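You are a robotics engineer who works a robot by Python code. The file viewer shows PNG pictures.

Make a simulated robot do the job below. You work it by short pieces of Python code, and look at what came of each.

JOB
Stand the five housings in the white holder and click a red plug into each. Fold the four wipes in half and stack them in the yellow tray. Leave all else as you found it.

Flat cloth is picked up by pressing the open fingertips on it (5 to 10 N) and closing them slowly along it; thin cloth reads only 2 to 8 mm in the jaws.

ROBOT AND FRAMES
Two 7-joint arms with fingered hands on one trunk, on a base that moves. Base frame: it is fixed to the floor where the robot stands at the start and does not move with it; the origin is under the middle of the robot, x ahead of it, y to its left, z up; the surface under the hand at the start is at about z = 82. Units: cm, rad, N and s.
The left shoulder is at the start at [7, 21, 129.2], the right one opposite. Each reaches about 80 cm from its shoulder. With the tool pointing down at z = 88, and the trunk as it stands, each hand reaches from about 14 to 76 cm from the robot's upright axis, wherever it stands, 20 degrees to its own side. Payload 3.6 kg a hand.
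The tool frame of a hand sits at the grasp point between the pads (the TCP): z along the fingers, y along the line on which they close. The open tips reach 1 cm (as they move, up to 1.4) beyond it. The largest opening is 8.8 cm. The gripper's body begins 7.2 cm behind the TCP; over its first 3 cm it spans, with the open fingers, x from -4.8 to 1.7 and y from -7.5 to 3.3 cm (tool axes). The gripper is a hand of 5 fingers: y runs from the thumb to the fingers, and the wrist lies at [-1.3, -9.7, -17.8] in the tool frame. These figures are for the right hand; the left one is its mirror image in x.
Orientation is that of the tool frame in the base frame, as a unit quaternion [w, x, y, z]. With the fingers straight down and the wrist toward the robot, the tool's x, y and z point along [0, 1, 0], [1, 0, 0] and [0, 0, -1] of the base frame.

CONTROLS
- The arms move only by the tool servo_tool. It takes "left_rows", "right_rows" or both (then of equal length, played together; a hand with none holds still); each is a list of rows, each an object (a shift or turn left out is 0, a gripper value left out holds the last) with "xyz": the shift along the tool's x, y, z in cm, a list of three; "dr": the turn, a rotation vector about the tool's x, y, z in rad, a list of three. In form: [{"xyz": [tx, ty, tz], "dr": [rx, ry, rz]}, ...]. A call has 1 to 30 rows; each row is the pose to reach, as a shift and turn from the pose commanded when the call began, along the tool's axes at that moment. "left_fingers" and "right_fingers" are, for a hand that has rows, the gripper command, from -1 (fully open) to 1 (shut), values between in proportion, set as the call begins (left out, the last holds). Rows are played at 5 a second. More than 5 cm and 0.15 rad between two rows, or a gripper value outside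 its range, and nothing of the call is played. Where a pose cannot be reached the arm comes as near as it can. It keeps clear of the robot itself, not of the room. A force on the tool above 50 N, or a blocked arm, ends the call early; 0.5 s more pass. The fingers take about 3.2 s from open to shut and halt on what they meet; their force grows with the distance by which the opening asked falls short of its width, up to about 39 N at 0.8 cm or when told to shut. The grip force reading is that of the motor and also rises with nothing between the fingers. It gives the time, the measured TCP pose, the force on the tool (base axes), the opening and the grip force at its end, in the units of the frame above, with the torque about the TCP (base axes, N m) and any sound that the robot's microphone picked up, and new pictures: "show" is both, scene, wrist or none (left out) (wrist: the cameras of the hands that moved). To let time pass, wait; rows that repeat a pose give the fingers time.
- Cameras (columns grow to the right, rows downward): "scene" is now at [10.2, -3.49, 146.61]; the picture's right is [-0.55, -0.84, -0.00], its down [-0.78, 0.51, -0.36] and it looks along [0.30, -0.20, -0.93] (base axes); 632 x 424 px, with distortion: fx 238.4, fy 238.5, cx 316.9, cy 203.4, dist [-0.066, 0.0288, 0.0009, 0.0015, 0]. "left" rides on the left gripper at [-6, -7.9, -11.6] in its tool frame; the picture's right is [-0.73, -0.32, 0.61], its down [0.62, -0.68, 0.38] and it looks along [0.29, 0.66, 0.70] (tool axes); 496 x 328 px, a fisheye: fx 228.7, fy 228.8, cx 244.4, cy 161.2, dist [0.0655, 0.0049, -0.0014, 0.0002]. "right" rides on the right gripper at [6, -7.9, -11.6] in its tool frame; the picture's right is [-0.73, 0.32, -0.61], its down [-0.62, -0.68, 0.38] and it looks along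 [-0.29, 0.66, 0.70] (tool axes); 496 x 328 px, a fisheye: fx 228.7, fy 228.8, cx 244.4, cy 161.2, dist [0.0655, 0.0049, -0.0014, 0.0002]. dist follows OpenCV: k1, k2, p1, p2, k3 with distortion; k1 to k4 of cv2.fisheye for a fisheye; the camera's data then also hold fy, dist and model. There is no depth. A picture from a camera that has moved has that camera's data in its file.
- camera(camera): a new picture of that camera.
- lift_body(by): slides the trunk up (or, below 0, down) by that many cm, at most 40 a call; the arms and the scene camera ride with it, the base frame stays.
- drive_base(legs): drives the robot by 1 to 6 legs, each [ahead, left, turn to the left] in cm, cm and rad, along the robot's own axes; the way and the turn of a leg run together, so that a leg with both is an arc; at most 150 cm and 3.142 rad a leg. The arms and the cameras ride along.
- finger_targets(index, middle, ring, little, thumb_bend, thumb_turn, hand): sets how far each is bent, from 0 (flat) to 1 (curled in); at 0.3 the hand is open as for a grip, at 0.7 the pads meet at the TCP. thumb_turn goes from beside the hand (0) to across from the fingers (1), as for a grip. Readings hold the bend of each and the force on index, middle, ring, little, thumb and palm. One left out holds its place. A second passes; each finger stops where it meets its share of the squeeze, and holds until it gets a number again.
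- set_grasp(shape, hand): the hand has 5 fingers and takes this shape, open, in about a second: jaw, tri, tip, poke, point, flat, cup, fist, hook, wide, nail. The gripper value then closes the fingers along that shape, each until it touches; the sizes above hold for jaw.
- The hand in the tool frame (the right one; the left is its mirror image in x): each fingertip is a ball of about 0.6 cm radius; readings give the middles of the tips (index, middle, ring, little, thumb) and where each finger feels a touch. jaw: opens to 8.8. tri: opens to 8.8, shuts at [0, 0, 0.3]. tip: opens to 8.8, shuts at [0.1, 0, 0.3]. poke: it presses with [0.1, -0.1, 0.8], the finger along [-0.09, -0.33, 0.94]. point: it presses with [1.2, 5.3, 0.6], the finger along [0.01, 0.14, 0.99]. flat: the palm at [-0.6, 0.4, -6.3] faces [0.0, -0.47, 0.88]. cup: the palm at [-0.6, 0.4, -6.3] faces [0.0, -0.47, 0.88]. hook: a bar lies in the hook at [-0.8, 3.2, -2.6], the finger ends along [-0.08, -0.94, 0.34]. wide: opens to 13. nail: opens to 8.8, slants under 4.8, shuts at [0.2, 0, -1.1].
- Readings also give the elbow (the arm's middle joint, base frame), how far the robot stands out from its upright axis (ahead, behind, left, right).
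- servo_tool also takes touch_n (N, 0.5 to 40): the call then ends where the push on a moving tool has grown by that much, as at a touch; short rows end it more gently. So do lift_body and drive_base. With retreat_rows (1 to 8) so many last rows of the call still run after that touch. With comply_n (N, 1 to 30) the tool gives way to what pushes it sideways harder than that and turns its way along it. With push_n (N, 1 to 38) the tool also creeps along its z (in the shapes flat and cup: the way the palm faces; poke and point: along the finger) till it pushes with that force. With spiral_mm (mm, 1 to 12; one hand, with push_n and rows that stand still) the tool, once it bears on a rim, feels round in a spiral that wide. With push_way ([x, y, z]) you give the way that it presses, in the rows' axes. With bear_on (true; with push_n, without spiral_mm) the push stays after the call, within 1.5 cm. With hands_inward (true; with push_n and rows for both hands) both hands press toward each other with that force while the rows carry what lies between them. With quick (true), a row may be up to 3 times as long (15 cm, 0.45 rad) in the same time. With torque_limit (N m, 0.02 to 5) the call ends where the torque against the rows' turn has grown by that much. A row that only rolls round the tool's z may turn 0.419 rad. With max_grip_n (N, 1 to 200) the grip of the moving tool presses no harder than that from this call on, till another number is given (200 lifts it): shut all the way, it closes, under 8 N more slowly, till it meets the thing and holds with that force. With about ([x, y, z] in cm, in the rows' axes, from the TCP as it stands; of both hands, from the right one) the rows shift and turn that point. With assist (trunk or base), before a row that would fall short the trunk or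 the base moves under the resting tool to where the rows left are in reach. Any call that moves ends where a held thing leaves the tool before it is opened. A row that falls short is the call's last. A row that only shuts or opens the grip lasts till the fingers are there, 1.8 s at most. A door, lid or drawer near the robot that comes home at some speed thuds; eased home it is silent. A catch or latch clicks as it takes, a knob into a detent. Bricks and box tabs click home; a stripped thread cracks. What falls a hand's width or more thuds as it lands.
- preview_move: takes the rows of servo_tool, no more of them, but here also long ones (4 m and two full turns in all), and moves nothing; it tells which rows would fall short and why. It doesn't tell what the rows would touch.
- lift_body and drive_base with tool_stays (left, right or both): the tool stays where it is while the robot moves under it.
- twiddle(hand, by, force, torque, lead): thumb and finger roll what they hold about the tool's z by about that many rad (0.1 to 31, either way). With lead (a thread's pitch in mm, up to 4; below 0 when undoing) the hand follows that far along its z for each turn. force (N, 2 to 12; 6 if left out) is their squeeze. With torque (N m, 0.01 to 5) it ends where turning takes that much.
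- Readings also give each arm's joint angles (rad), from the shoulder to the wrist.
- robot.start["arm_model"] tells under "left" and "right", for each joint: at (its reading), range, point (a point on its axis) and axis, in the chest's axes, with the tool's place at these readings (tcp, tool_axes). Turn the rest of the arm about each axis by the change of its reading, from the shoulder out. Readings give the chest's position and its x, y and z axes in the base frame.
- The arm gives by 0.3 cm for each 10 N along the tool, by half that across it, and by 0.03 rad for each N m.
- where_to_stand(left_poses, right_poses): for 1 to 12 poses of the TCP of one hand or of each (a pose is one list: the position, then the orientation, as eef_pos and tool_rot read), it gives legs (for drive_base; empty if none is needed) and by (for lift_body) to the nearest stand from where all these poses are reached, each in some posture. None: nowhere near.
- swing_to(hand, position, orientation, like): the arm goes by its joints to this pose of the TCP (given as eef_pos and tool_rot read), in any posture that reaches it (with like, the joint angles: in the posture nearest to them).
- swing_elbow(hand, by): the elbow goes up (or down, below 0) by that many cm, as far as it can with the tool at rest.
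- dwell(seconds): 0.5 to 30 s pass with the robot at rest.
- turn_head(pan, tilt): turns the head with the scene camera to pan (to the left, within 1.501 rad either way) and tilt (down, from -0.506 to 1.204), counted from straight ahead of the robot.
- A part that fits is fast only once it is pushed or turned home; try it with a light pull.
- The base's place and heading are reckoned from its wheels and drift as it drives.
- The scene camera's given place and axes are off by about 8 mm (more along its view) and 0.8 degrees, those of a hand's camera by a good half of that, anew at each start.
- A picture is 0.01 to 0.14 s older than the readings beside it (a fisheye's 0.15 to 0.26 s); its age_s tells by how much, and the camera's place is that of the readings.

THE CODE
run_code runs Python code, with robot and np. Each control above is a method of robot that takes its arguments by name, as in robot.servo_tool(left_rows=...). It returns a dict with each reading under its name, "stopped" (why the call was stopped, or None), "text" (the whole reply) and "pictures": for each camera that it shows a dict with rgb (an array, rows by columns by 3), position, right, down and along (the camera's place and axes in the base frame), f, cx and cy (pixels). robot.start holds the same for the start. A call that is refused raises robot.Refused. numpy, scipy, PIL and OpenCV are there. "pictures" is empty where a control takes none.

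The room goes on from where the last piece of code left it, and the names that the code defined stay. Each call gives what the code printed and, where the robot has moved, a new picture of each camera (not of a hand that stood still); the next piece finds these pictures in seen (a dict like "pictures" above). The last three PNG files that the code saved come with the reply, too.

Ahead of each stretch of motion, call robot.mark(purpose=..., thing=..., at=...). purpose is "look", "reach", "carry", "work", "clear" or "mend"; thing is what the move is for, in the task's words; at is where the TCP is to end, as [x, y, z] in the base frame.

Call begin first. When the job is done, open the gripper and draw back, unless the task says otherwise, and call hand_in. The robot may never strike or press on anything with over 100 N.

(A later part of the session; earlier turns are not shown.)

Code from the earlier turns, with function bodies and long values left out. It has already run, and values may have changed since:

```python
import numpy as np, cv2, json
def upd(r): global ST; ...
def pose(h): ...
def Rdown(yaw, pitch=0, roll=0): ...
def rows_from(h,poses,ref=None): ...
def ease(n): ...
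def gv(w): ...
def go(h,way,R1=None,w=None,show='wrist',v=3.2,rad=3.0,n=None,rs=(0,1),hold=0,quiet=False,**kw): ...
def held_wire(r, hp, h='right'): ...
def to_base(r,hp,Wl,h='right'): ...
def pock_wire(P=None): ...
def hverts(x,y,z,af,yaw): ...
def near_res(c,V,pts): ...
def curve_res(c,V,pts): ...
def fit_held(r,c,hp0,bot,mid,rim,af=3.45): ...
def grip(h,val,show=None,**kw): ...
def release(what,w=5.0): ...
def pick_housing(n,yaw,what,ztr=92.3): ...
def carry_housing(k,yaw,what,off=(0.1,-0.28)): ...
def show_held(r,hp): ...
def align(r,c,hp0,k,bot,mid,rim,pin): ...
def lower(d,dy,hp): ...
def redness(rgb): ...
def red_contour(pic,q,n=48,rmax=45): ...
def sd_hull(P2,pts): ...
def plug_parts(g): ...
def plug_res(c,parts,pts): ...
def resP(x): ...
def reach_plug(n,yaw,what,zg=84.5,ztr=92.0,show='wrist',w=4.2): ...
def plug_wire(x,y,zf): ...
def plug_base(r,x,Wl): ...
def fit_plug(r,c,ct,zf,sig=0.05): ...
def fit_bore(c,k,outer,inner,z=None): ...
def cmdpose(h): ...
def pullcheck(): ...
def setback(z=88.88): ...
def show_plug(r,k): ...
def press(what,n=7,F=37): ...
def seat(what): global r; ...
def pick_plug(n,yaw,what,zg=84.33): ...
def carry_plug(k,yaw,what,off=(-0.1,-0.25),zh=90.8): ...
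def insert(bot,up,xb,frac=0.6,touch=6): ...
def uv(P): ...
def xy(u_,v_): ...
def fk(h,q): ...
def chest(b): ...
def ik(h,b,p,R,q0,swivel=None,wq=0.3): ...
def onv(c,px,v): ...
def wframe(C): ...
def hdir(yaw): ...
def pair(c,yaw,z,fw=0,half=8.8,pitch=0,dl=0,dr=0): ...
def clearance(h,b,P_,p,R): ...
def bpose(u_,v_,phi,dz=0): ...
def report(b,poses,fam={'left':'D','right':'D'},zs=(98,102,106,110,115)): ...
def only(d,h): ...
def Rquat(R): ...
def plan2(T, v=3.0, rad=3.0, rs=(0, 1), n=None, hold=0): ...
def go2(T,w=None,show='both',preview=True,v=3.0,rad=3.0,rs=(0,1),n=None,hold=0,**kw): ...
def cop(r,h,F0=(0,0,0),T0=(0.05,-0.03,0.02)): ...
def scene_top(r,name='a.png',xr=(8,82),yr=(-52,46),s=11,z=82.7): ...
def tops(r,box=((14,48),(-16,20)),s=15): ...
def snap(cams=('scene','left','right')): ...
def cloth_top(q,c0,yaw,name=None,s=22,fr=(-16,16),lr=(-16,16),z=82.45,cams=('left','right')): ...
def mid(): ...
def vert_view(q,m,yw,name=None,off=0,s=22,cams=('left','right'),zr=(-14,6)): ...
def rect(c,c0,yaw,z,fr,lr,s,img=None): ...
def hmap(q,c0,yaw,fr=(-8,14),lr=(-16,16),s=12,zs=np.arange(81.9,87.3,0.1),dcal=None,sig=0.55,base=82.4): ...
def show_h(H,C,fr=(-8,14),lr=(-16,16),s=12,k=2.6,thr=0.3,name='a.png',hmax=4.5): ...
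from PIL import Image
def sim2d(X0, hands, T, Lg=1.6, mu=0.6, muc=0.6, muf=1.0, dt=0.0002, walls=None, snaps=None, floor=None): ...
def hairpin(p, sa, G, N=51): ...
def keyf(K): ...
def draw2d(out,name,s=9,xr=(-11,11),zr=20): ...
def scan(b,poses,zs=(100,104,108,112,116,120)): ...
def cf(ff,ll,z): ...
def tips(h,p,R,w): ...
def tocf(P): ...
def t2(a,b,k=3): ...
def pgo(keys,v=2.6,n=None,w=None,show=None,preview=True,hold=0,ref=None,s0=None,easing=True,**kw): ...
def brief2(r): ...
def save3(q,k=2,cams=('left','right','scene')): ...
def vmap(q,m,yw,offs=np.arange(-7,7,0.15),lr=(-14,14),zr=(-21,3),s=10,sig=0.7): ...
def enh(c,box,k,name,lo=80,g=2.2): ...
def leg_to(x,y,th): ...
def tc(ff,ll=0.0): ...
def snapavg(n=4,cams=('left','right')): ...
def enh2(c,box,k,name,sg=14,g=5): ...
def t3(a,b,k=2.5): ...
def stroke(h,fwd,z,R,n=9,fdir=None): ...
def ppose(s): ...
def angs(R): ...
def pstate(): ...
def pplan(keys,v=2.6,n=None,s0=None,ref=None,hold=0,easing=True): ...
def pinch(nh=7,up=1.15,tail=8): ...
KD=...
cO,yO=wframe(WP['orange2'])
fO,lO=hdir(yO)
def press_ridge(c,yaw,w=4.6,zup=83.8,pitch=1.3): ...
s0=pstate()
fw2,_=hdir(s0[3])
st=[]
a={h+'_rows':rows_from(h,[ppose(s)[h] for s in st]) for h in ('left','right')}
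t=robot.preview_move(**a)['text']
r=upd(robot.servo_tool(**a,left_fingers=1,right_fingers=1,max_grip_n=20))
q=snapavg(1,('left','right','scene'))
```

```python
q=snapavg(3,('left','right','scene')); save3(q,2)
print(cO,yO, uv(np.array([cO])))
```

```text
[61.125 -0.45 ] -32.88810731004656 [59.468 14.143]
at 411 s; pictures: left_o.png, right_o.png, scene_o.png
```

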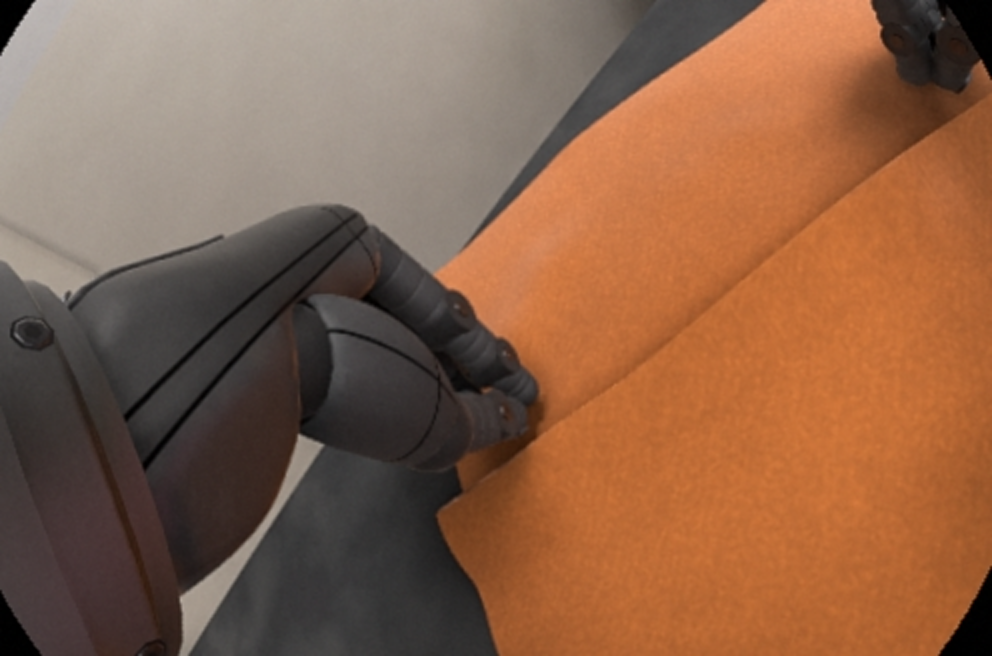

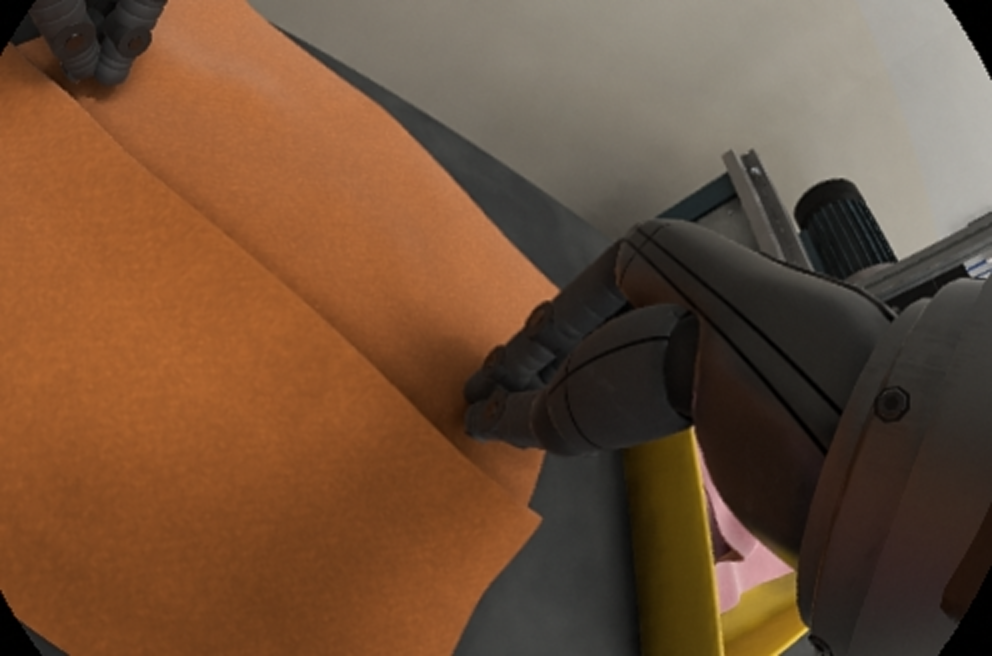

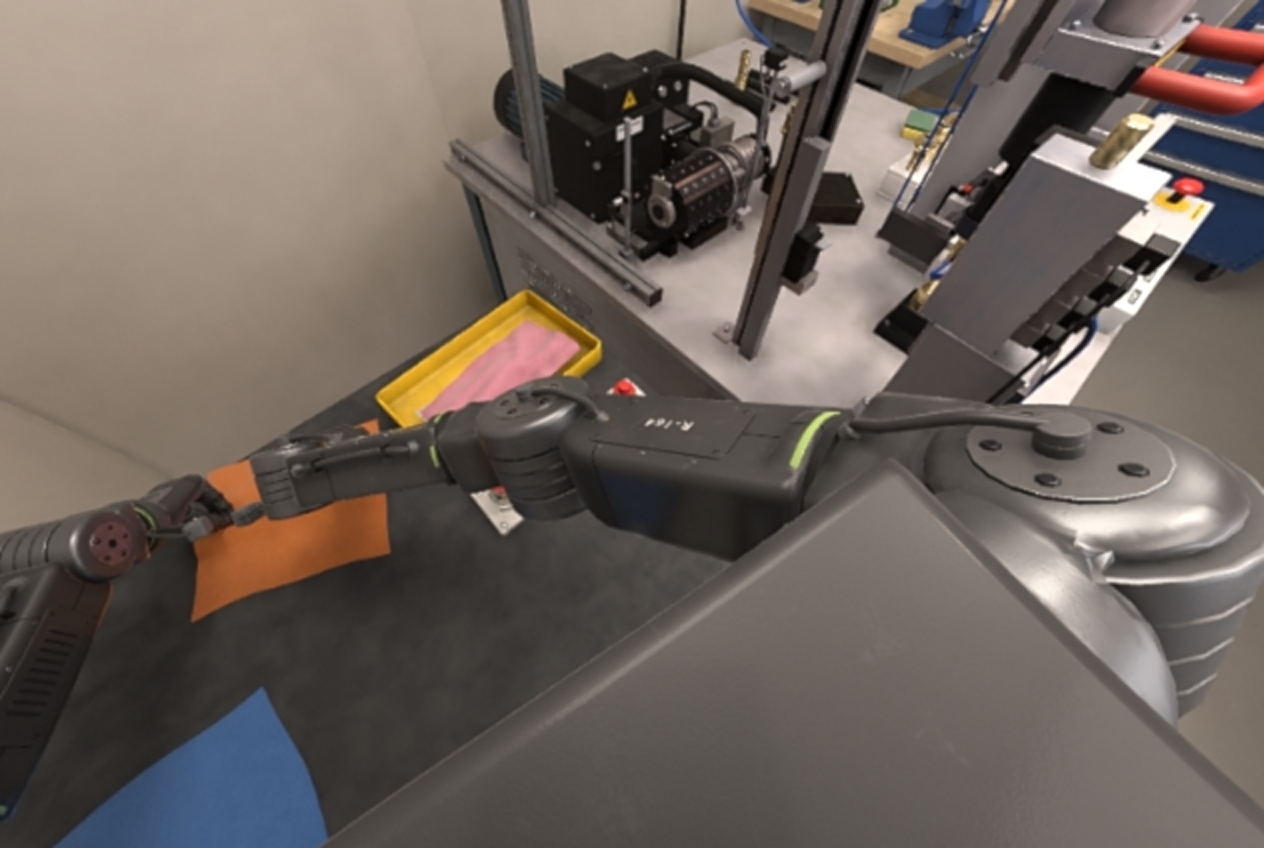

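```python
cP=cO+fO*1.8+lO*(-0.4)
robot.mark(purpose='mend',thing='orange wipe',at=[float(cP[0]),float(cP[1]),84.0])
s=pstate()
r=pgo([dict(z=86.0),dict(c=(s[:2]+cP)/2,z=86.9),dict(c=cP,z=86.4,yaw=-35.0,ol=0,or_=0,pitch=0.9,roll=0,dz=0),dict(z=84.2)],n=16,w=7.4,show='wrist')
print(r['left_fingertips'],r['right_fingertips'])
q=snapavg(3); save3(q,2,('left','right')); cloth_top(q,cO,yO,'a.png')
```

```text
t 415.2 stopped: None | state [62.4, -1.8, 84.2, -35.2, 1.0, 8.8, 0.1, 0.2, 0.6, 0.0]
  left [67.51, 5.43, 84.29] F [-0.9, 0.5, -0.4] T [-0.08, -0.14, 0.06] w 7.56 g 0.0 j4 1.38 j6 -0.82 elbow uv [28.1, 36.6, 106.5]
  right [57.36, -8.98, 84.18] F [-0.4, 0.2, -0.5] T [-0.02, -0.08, -0.02] w 7.68 g 0.0 j4 0.79 j6 -1.22 elbow uv [29.8, -14.3, 110.5]
  >> robot x, y, heading: [1.47, -0.12, -0.419]
  >> chest position: [1.86, 0.1, 126.67]
[[-0.46, 4.28, 0.46], [0.94, 4.27, 0.36], [2.36, 4.45, 0.02], [3.52, 4.43, -1.41], [0.02, -4.33, 0.31]] [[0.51, 3.93, 0.45], [-0.96, 4.33, 0.34], [-2.31, 4.34, 0.04], [-3.6, 4.39, -1.46], [0.08, -4.41, 0.3]]
at 415 s; pictures: scene, right, left, left_o.png, right_o.png, a.png
```

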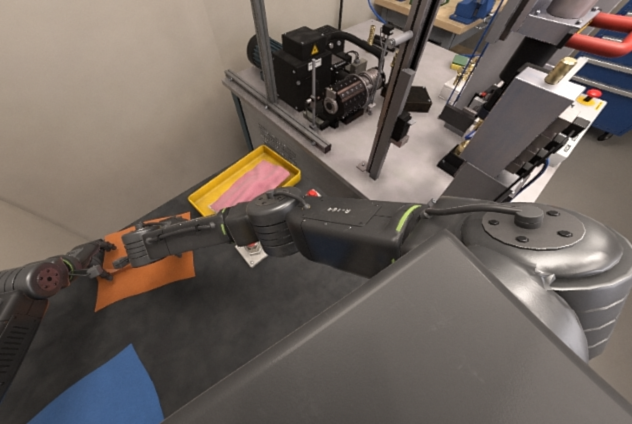

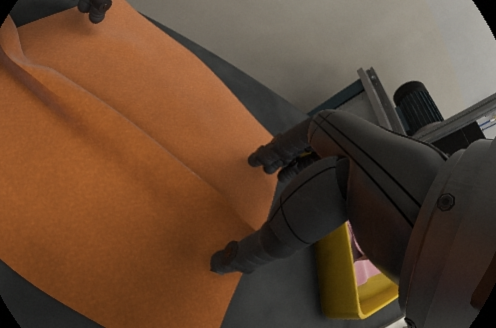

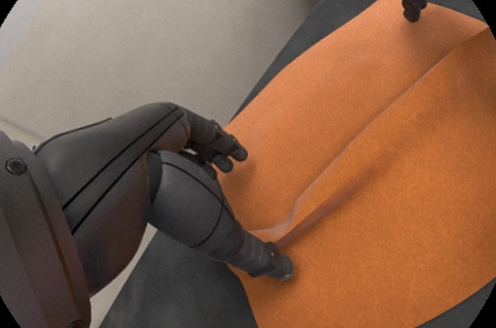

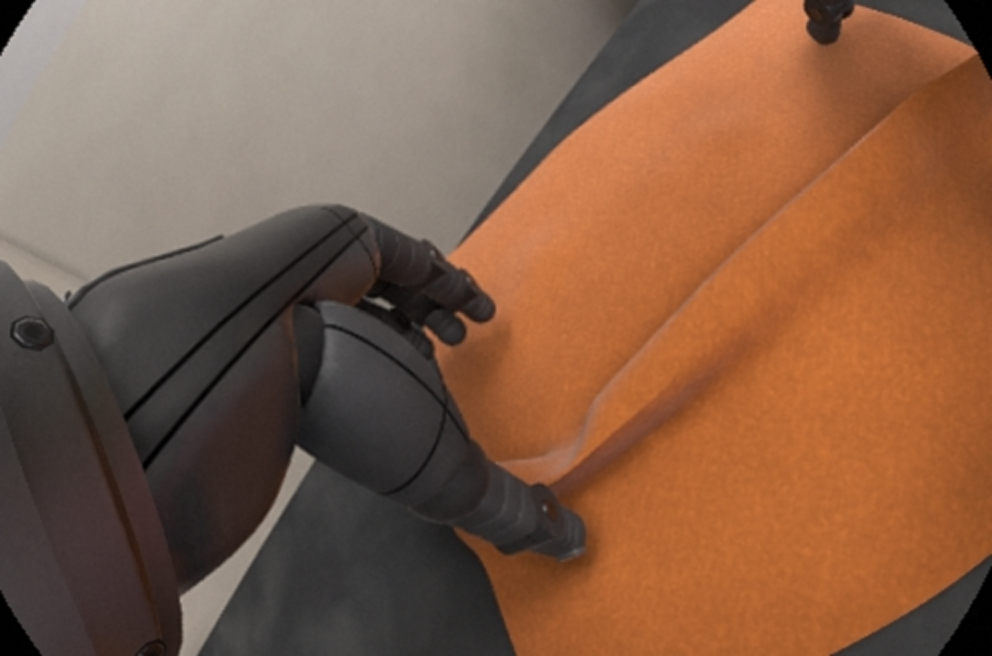

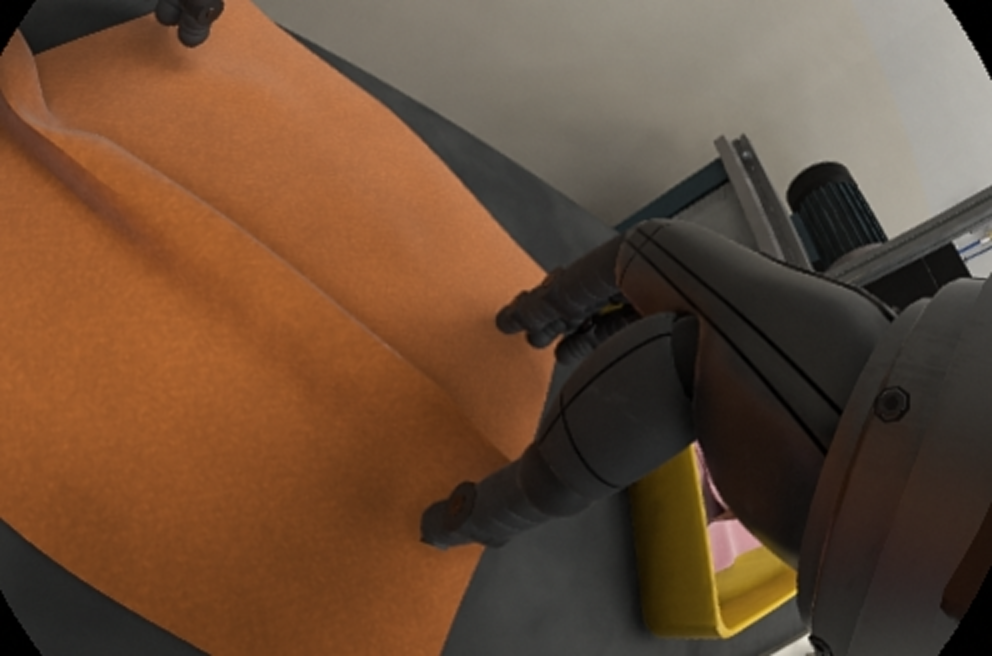

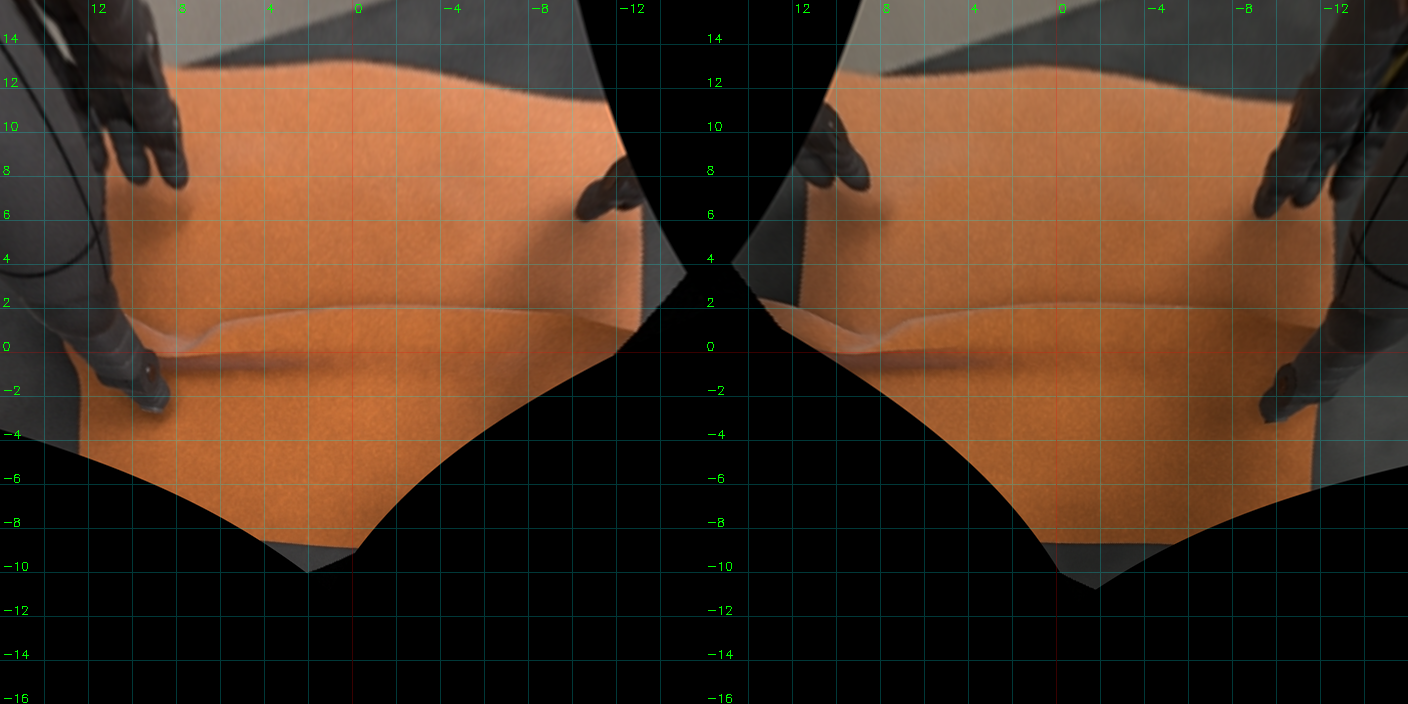

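```python
robot.mark(purpose='work',thing='orange wipe',at=[float(cP[0]),float(cP[1]),83.5])
r=pgo([dict(z=83.55,dz=0,pitch=0.8)],n=2,preview=False)
r=upd(robot.servo_tool(left_rows=[{}]*4,right_rows=[{}]*4,push_n=7)); brief2(r)
print(r['text'])
```

```text
t 416.2 stopped: None | state [62.4, -1.8, 83.5, -35.2, 1.0, 8.8, -0.0, 0.2, 0.6, 0.2]
  left [67.5, 5.43, 83.51] F [-0.4, 0.3, -0.1] T [-0.03, -0.06, 0.03] w 7.56 g 0.0 j4 1.35 j6 -0.81 elbow uv [28.1, 36.4, 106.3]
  right [57.31, -9.02, 83.54] F [-0.5, 0.1, -0.4] T [-0.01, -0.09, 0.0] w 7.68 g 0.1 j4 0.76 j6 -1.20 elbow uv [29.5, -13.9, 110.4]
  >> robot x, y, heading: [1.47, -0.12, -0.419]
  >> chest position: [1.85, 0.1, 126.67]
t 417.6 stopped: None | state [62.3, -1.7, 83.0, -35.9, 0.9, 8.7, -0.1, 0.9, 1.4, 0.2]
  left [67.4, 5.41, 82.94] F [-1.1, 1.5, 4.8] T [-0.05, -0.16, 0.02] w 7.13 g 0.1 j4 1.32 j6 -0.79 elbow uv [28.2, 36.0, 106.1]
  right [57.15, -8.76, 83.06] F [-4.2, 2.4, 8.6] T [0.15, 0.12, -0.03] w 7.17 g 4.6 j4 0.71 j6 -1.17 elbow uv [29.2, -13.2, 110.3]
  >> robot x, y, heading: [1.46, -0.12, -0.419]
  >> chest position: [1.54, 0.21, 126.69]
clock: 417.6
left_eef_pos: [67.4, 5.41, 82.94]
left_tool_rot: [0.009, 0.887, 0.462, 0.002]
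left_contact_force: [-1.1, 1.5, 4.8]
left_mean force: [-0.59, 0.25, 2.98]
left_wrist_torque: [-0.05, -0.16, 0.02]
left_gripper_width: 7.13
left_grasp_force: 0.1
left_shape: jaw
left_bend: [0.37, 0.36, 0.36, 0.36, 0.39, 0.99]
left_finger forces: [0.0, 0.0, 0.0, 0.0, 0.0, 0.1]
left_fingertips: [[-0.54, 4.29, 0.32], [0.98, 4.37, 0.33], [2.36, 4.45, 0.02], [3.52, 4.43, -1.41], [0.15, -4.43, 0.18]]
left_joint angles: [0.466, 0.709, -0.586, 1.316, 0.785, -0.789, 0.079]
left_elbow: [36.0, 28.2, 106.1]
right_eef_pos: [57.15, -8.76, 83.06]
right_tool_rot: [0.006, 0.885, 0.466, 0.004]
right_contact_force: [-4.2, 2.4, 8.6]
right_mean force: [-1.46, 0.6, 3.76]
right_wrist_torque: [0.15, 0.12, -0.03]
right_gripper_width: 7.17
right_grasp_force: 4.6
right_shape: jaw
right_bend: [0.38, 0.41, 0.4, 0.4, 0.39, 0.99]
right_finger forces: [0.1, 0.1, 0.0, 0.0, 0.1, 0.0]
right_fingertips: [[0.35, 3.68, 0.46], [-1.03, 3.84, 0.33], [-2.26, 3.95, 0.02], [-3.62, 4.04, -1.16], [-0.09, -3.76, 0.31]]
right_joint angles: [0.944, -0.326, -1.527, 0.707, 0.295, -1.173, 1.525]
right_elbow: [25.2, -19.8, 110.3]
left joints allow a turn about the tool's z of: [1.047, -1.222]
right joints allow a turn about the tool's z of: [0.0, -1.047]
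trunk travel left (down, up): [-80.2, 13.8]
robot x, y, heading: [1.46, -0.12, -0.419]
stands out: [64.0, 27.0, 48.0, 28.0]
chest position: [1.54, 0.21, 126.69]
chest axes: [[0.9127, -0.4086, -0.0002], [0.4086, 0.9127, -0.0014], [0.0007, 0.0012, 1.0]]
head pan, tilt: [-0.55, 1.0]
stops so far: 1
at 418 s; pictures: scene, right, left
```

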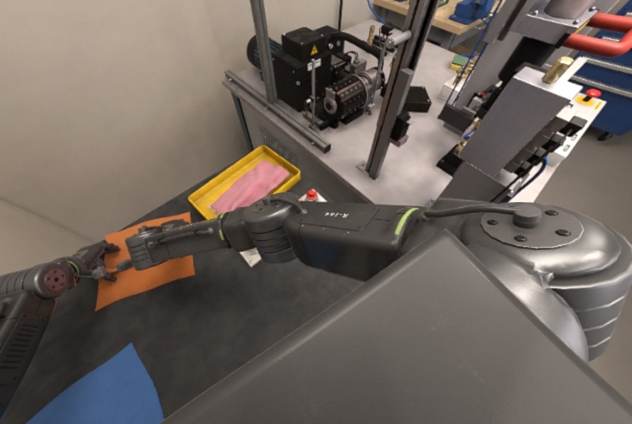

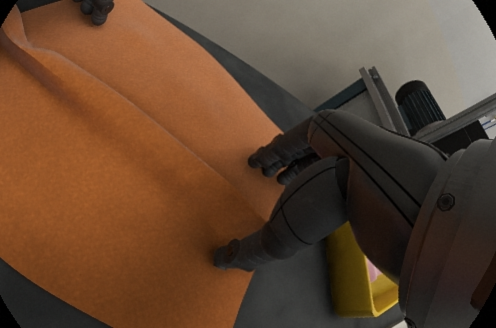

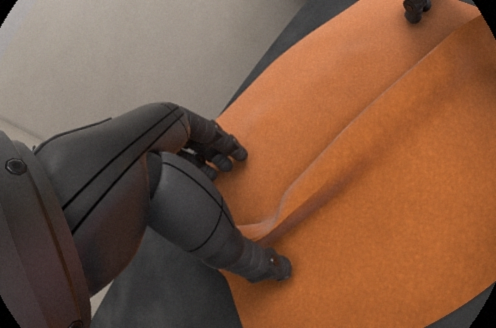

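```python
a={}
for h in ('left','right'):
    up=83.6-cmdpose(h)[0][2]; print(h,cmdpose(h)[0],up)
    a[h+'_rows']=[{}]+[{'xyz':[0,0,-up*e]} for e in (0.5,0.9,1,1,1,1,1,1,1)]; a[h+'_fingers']=1
r=upd(robot.servo_tool(**a,max_grip_n=20)); brief2(r); print(r['left_fingertips'],r['right_fingertips'],r['left_finger forces'],r['right_finger forces'])
q=snapavg(3); save3(q,2,('left','right')); cloth_top(q,cO,yO,'a.png')
```

```text
left [67.491  5.381 82.727] 0.8725074047933674
right [57.315 -8.994 82.66 ] 0.9397241914250998
t 422.0 stopped: stopped in row 5 (left hand): the held thing left the tool; the commanded pose is now the measured one | state [62.4, -1.8, 83.6, -35.1, 0.8, 8.8, -0.0, 0.2, 0.1, 0.1]
  left [67.49, 5.43, 83.6] F [-0.7, 0.2, -0.2] T [-0.03, -0.11, 0.02] w 1.72 g 0.1 j4 1.35 j6 -0.81 elbow uv [28.1, 36.4, 106.3]
  right [57.34, -9.03, 83.62] F [-0.5, 0.2, -0.7] T [-0.03, -0.08, -0.03] w 1.06 g 20.0 j4 0.74 j6 -1.21 elbow uv [29.5, -13.8, 110.4]
  >> robot x, y, heading: [1.46, -0.12, -0.419]
  >> chest position: [1.86, 0.1, 126.67]
  >> stopped in row 5 (left hand): the held thing left the tool; the commanded pose is now the measured one
[[-0.47, 0.94, 0.43], [0.95, 1.09, 0.33], [2.3, -0.09, -0.02], [3.59, 2.06, -1.06], [0.12, -2.19, 0.21]] [[0.51, 1.44, 0.26], [-0.94, 1.12, 0.44], [-2.29, 0.71, 0.0], [-3.6, 0.92, -0.96], [0.29, 0.27, -0.36]] [0.1, 0.0, 0.0, 0.1, 0.0, 0.0] [0.1, 0.0, 0.0, 0.1, 0.0, 0.1]
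at 423 s; pictures: scene, right, left, left_o.png, right_o.png, a.png
```

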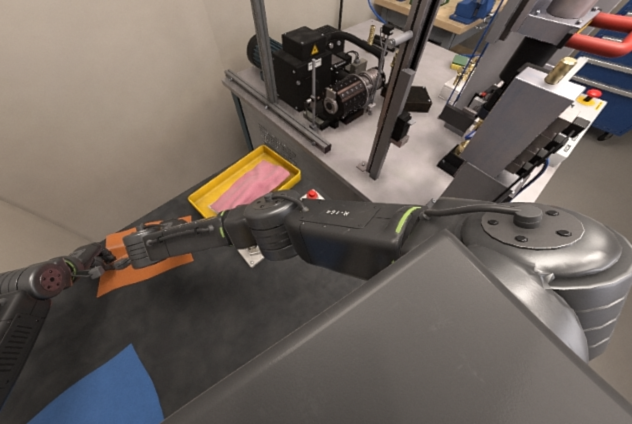

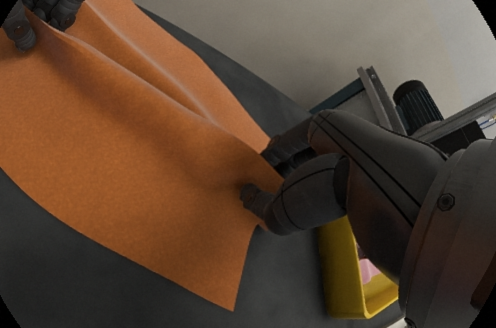

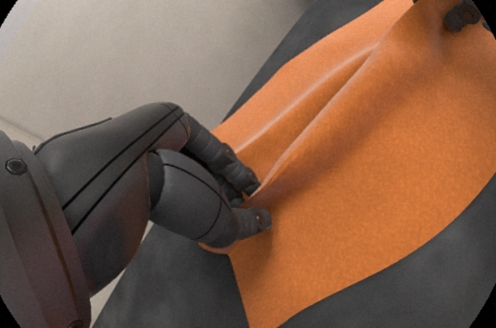

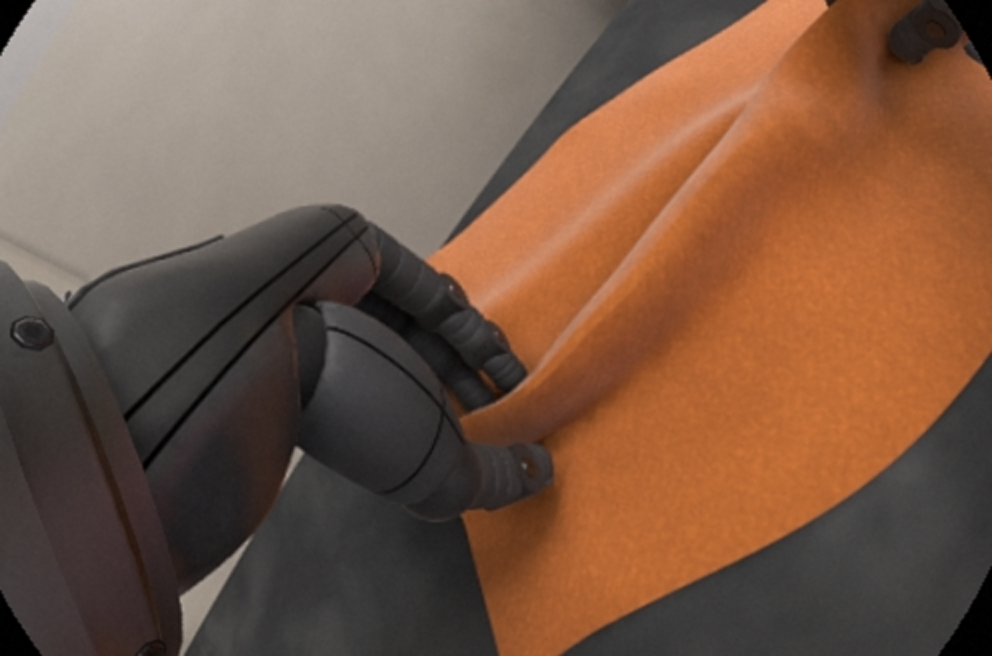

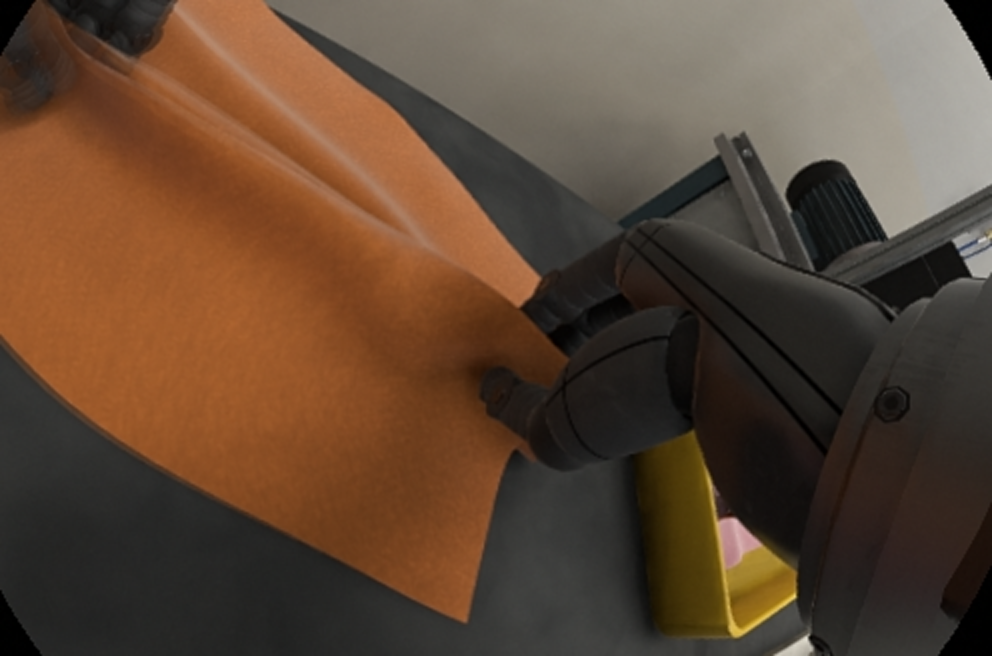

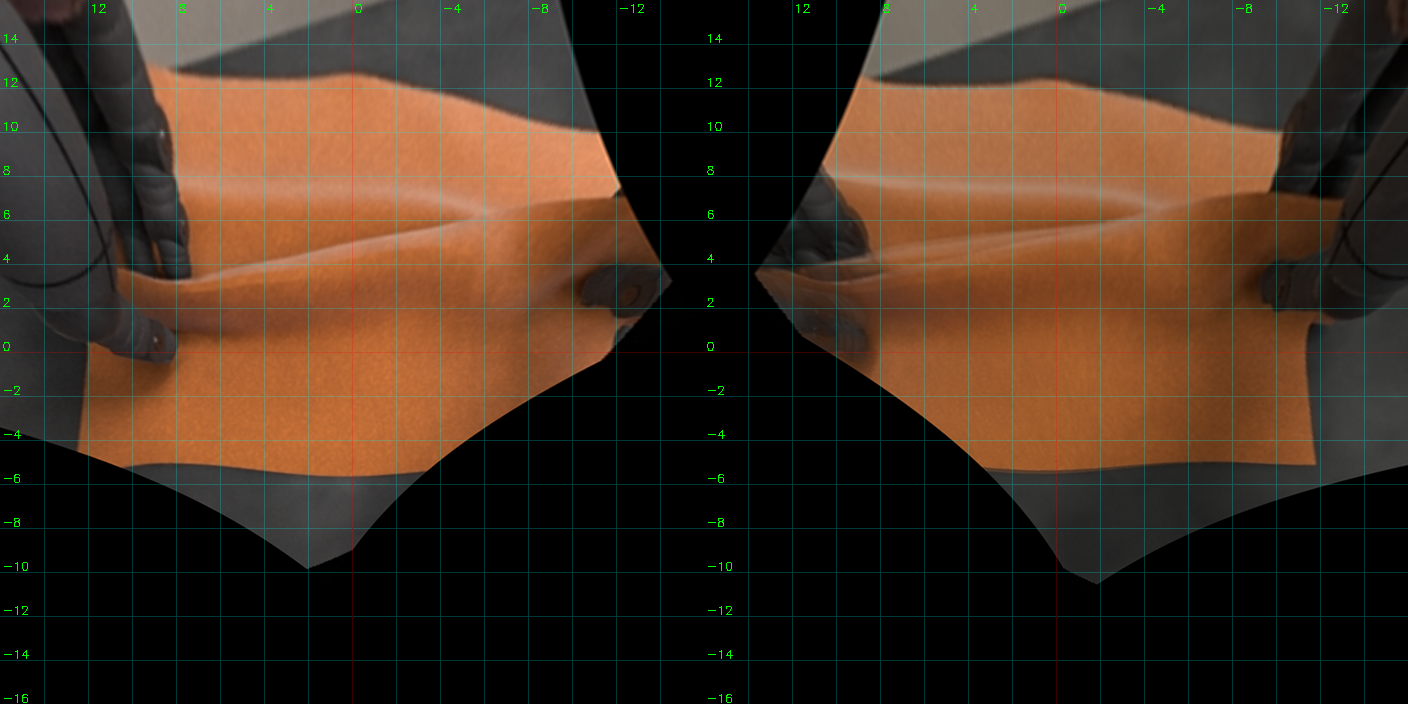

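```python
r=robot.camera(camera='left'); print(r['text'][:1500])
q=snapavg(3); save3(q,2,('left','right')); cloth_top(q,cO,yO,'a.png')
```

```text
taken
at 424 s; pictures: left_o.png, right_o.png, a.png
```

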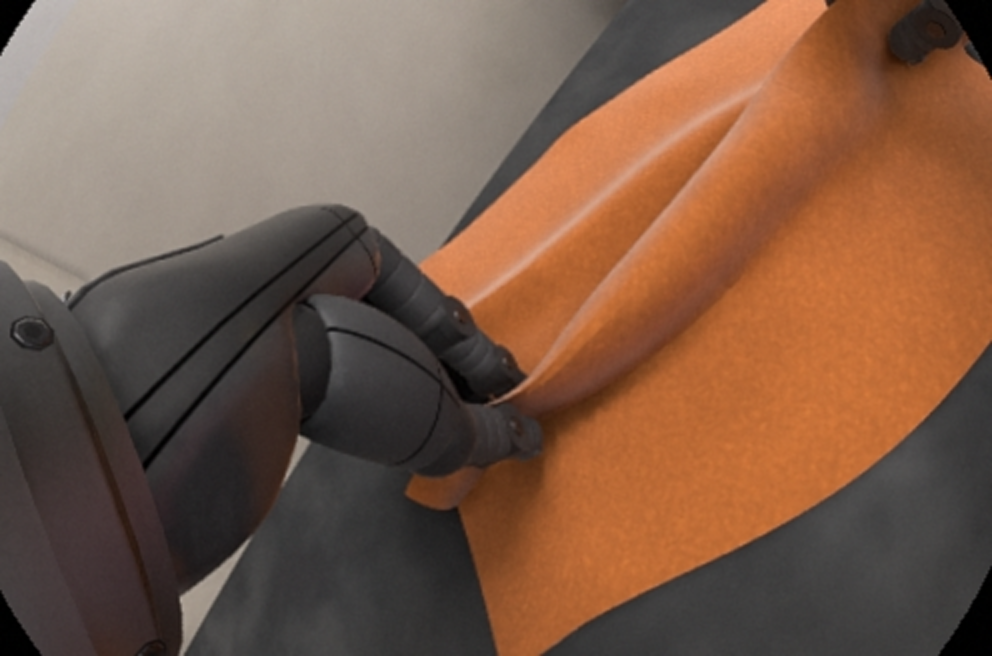

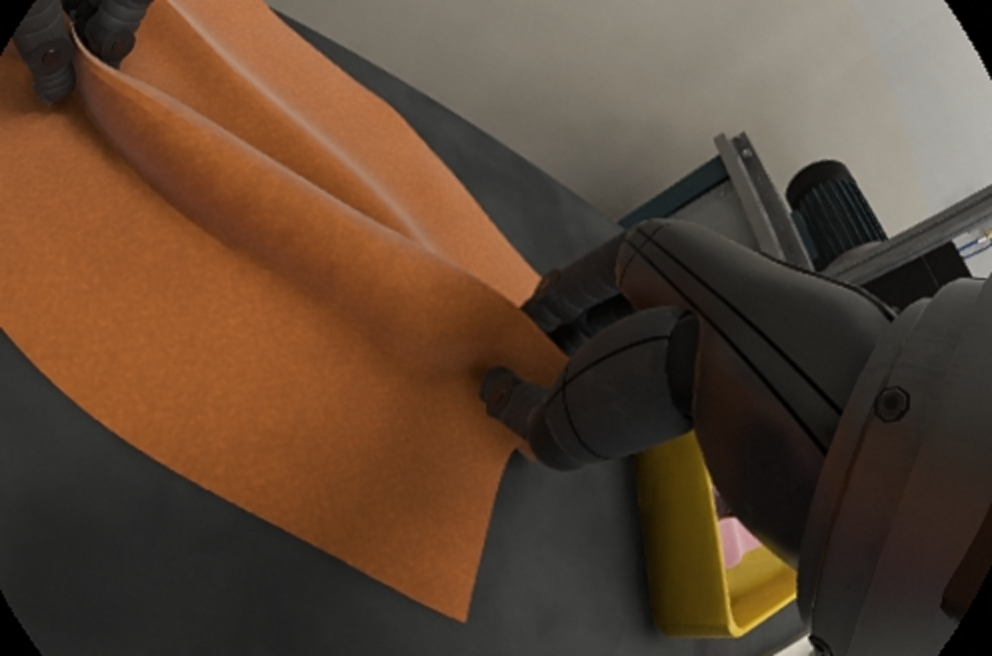

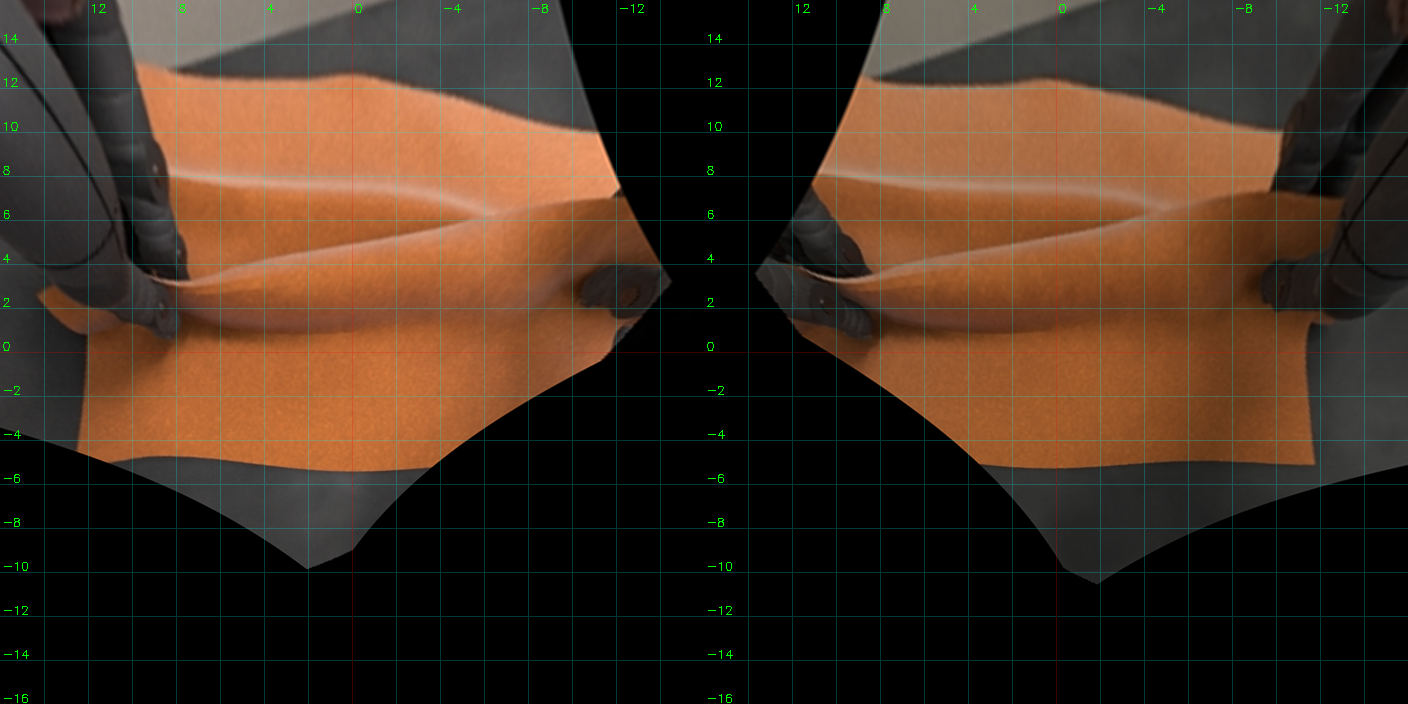

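```python
pL,RL=pose('left'); f3=np.r_[fO,0]
print(((pL[:2]-cO)@fO),((pL[:2]-cO)@lO))
tgt=pL-f3*2.0+np.array([0,0,0.25])
robot.mark(purpose='mend',thing='orange wipe',at=[float(x) for x in tgt])
r=go('left',[tgt],Rdown(-35,2.0),n=4,show=None,quiet=True); brief2(r); print(r['left_fingertips'],r['right_fingertips'])
q=snapavg(3); save3(q,2,('left','right')); cloth_top(q,cO,yO,'a.png')
```

```text
2.152056995808842 8.39382366307455
t 425.1 stopped: None | state [61.6, -1.3, 83.7, -28.6, 1.5, 8.9, 0.1, -6.4, -6.4, -0.1]
  left [65.82, 6.52, 83.85] F [-0.4, 1.1, -0.1] T [-0.12, -0.08, -0.04] w 0.0 g 19.7 j4 1.46 j6 -0.79 elbow uv [26.3, 38.1, 106.3]
  right [57.34, -9.04, 83.6] F [-0.5, 0.2, -0.9] T [-0.03, -0.1, -0.03] w 1.06 g 19.9 j4 0.74 j6 -1.21 elbow uv [29.5, -13.7, 110.4]
  >> robot x, y, heading: [1.47, -0.12, -0.419]
  >> chest position: [1.85, 0.12, 126.67]
[[-0.41, 0.06, 0.37], [0.88, 0.25, 0.45], [2.29, -0.1, 0.13], [3.44, 0.01, -1.07], [-0.02, -0.98, 0.42]] [[0.51, 1.44, 0.26], [-0.94, 1.12, 0.44], [-2.29, 0.71, 0.0], [-3.6, 0.92, -0.96], [0.29, 0.27, -0.36]]
at 425 s; pictures: scene, left, left_o.png, right_o.png, a.png
```

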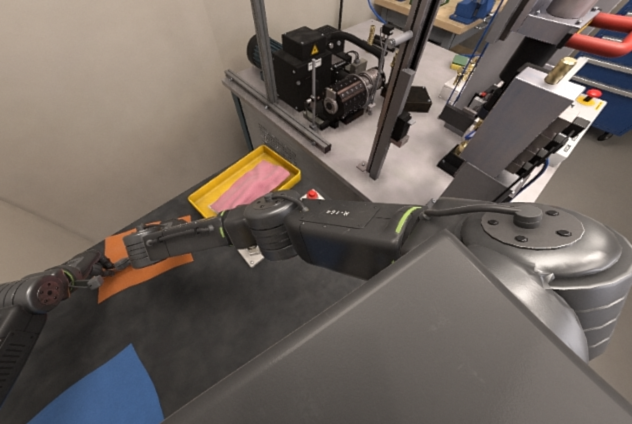

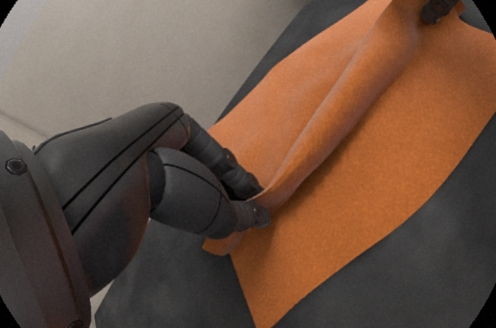

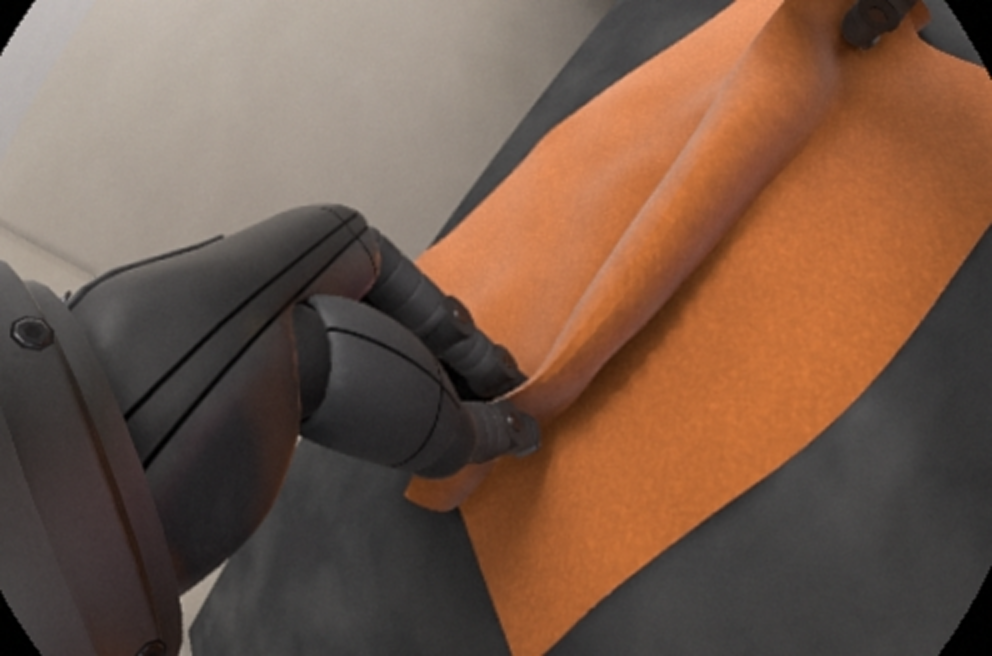

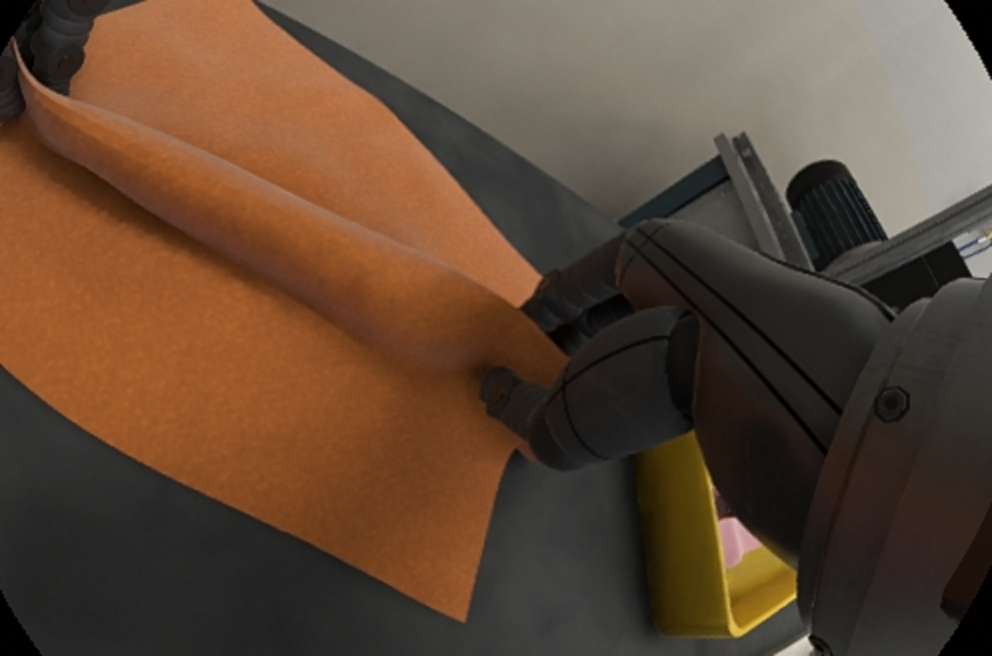

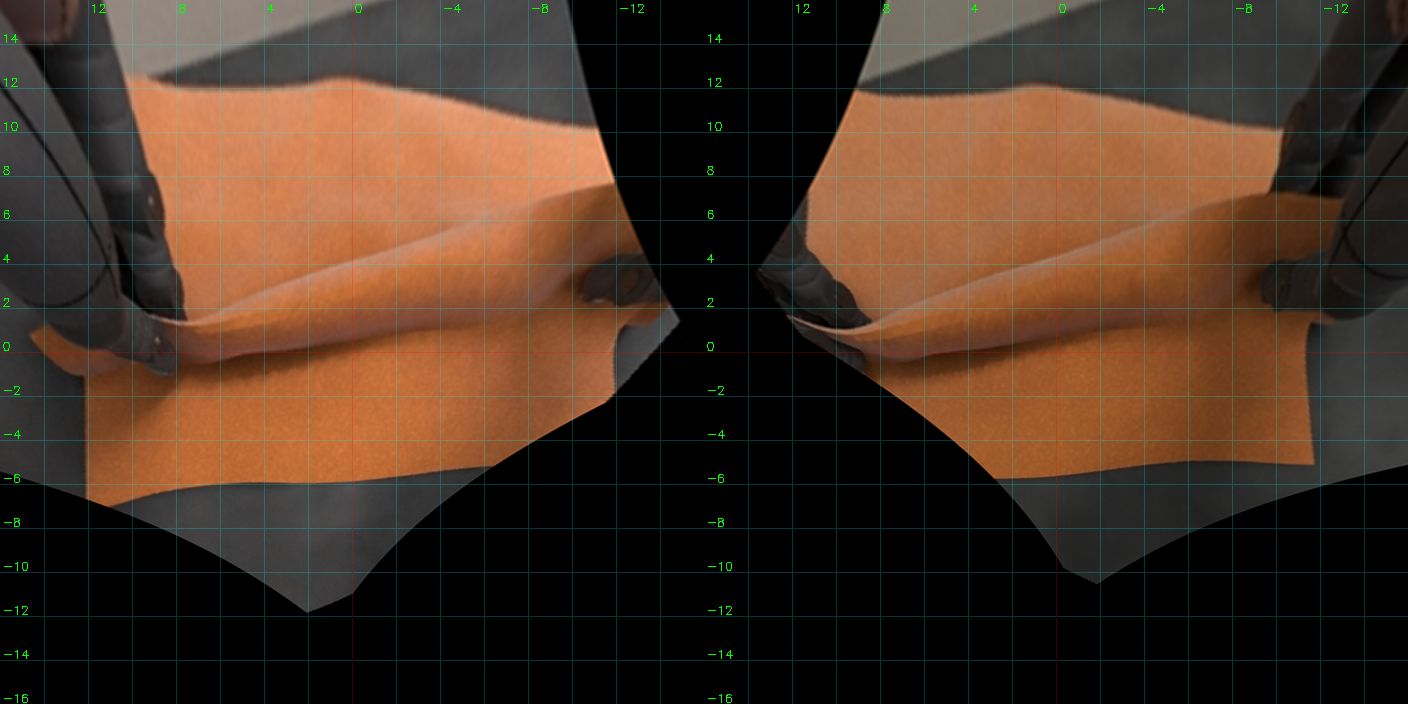

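```python
pL,RL=pose('left'); f3=np.r_[fO,0]
tgt=pL+f3*2.35; tgt[2]=84.0
ps=[(pL+(tgt-pL)*np.array([e,e,min(1,3*e)]),Rdown(-35,2.0)) for e in np.r_[0.03,np.linspace(0.1,1,10)]]
r=upd(robot.servo_tool(left_rows=rows_from('left',ps),left_fingers=gv(5.6))); brief2(r); print(r['left_fingertips'])
r=go('left',[np.r_[tgt[:2],83.5]],Rdown(-35,2.0),n=2,show=None,quiet=True)
r=upd(robot.servo_tool(left_rows=[{}]*4,push_n=7)); brief2(r); print(r['left_fingertips'],cmdpose('left')[0])
q=snapavg(3); save3(q,2,('left','right')); cloth_top(q,cO,yO,'a.png')
```

```text
t 427.7 stopped: None | state [62.6, -1.9, 83.8, -36.3, 1.5, 8.8, 0.2, 1.3, 1.3, -0.0]
  left [67.79, 5.22, 83.95] F [-1.0, 0.5, -0.1] T [-0.03, -0.14, 0.02] w 5.78 g 0.0 j4 1.36 j6 -0.79 elbow uv [28.1, 36.4, 106.2]
  right [57.34, -9.03, 83.61] F [-0.3, 0.2, -0.8] T [-0.04, -0.07, -0.03] w 1.06 g 20.6 j4 0.74 j6 -1.21 elbow uv [29.5, -13.7, 110.4]
  >> robot x, y, heading: [1.47, -0.12, -0.419]
  >> chest position: [1.86, 0.1, 126.67]
[[-0.5, 3.4, 0.32], [0.92, 3.41, 0.33], [2.28, 3.41, 0.01], [3.55, 3.66, -1.08], [0.06, -3.49, 0.35]]
t 430.1 stopped: None | state [62.5, -1.9, 83.3, -36.3, 1.2, 8.9, -0.3, 1.3, 1.3, -0.3]
  left [67.79, 5.25, 83.02] F [-1.3, 0.9, 5.5] T [0.01, 0.11, 0.02] w 5.42 g 0.0 j4 1.32 j6 -0.78 elbow uv [28.3, 35.9, 106.0]
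  right [57.3, -9.03, 83.62] F [-0.6, 0.1, -0.7] T [-0.01, -0.11, -0.02] w 1.06 g 19.9 j4 0.74 j6 -1.21 elbow uv [29.5, -13.7, 110.4]
  >> robot x, y, heading: [1.47, -0.12, -0.419]
  >> chest position: [1.77, 0.09, 126.67]
[[-0.5, 3.4, 0.32], [0.92, 3.41, 0.33], [2.28, 3.41, 0.01], [3.55, 3.66, -1.08], [0.05, -3.54, 0.29]] [67.785  5.312 82.832]
at 430 s; pictures: scene, left, left_o.png, right_o.png, a.png
```

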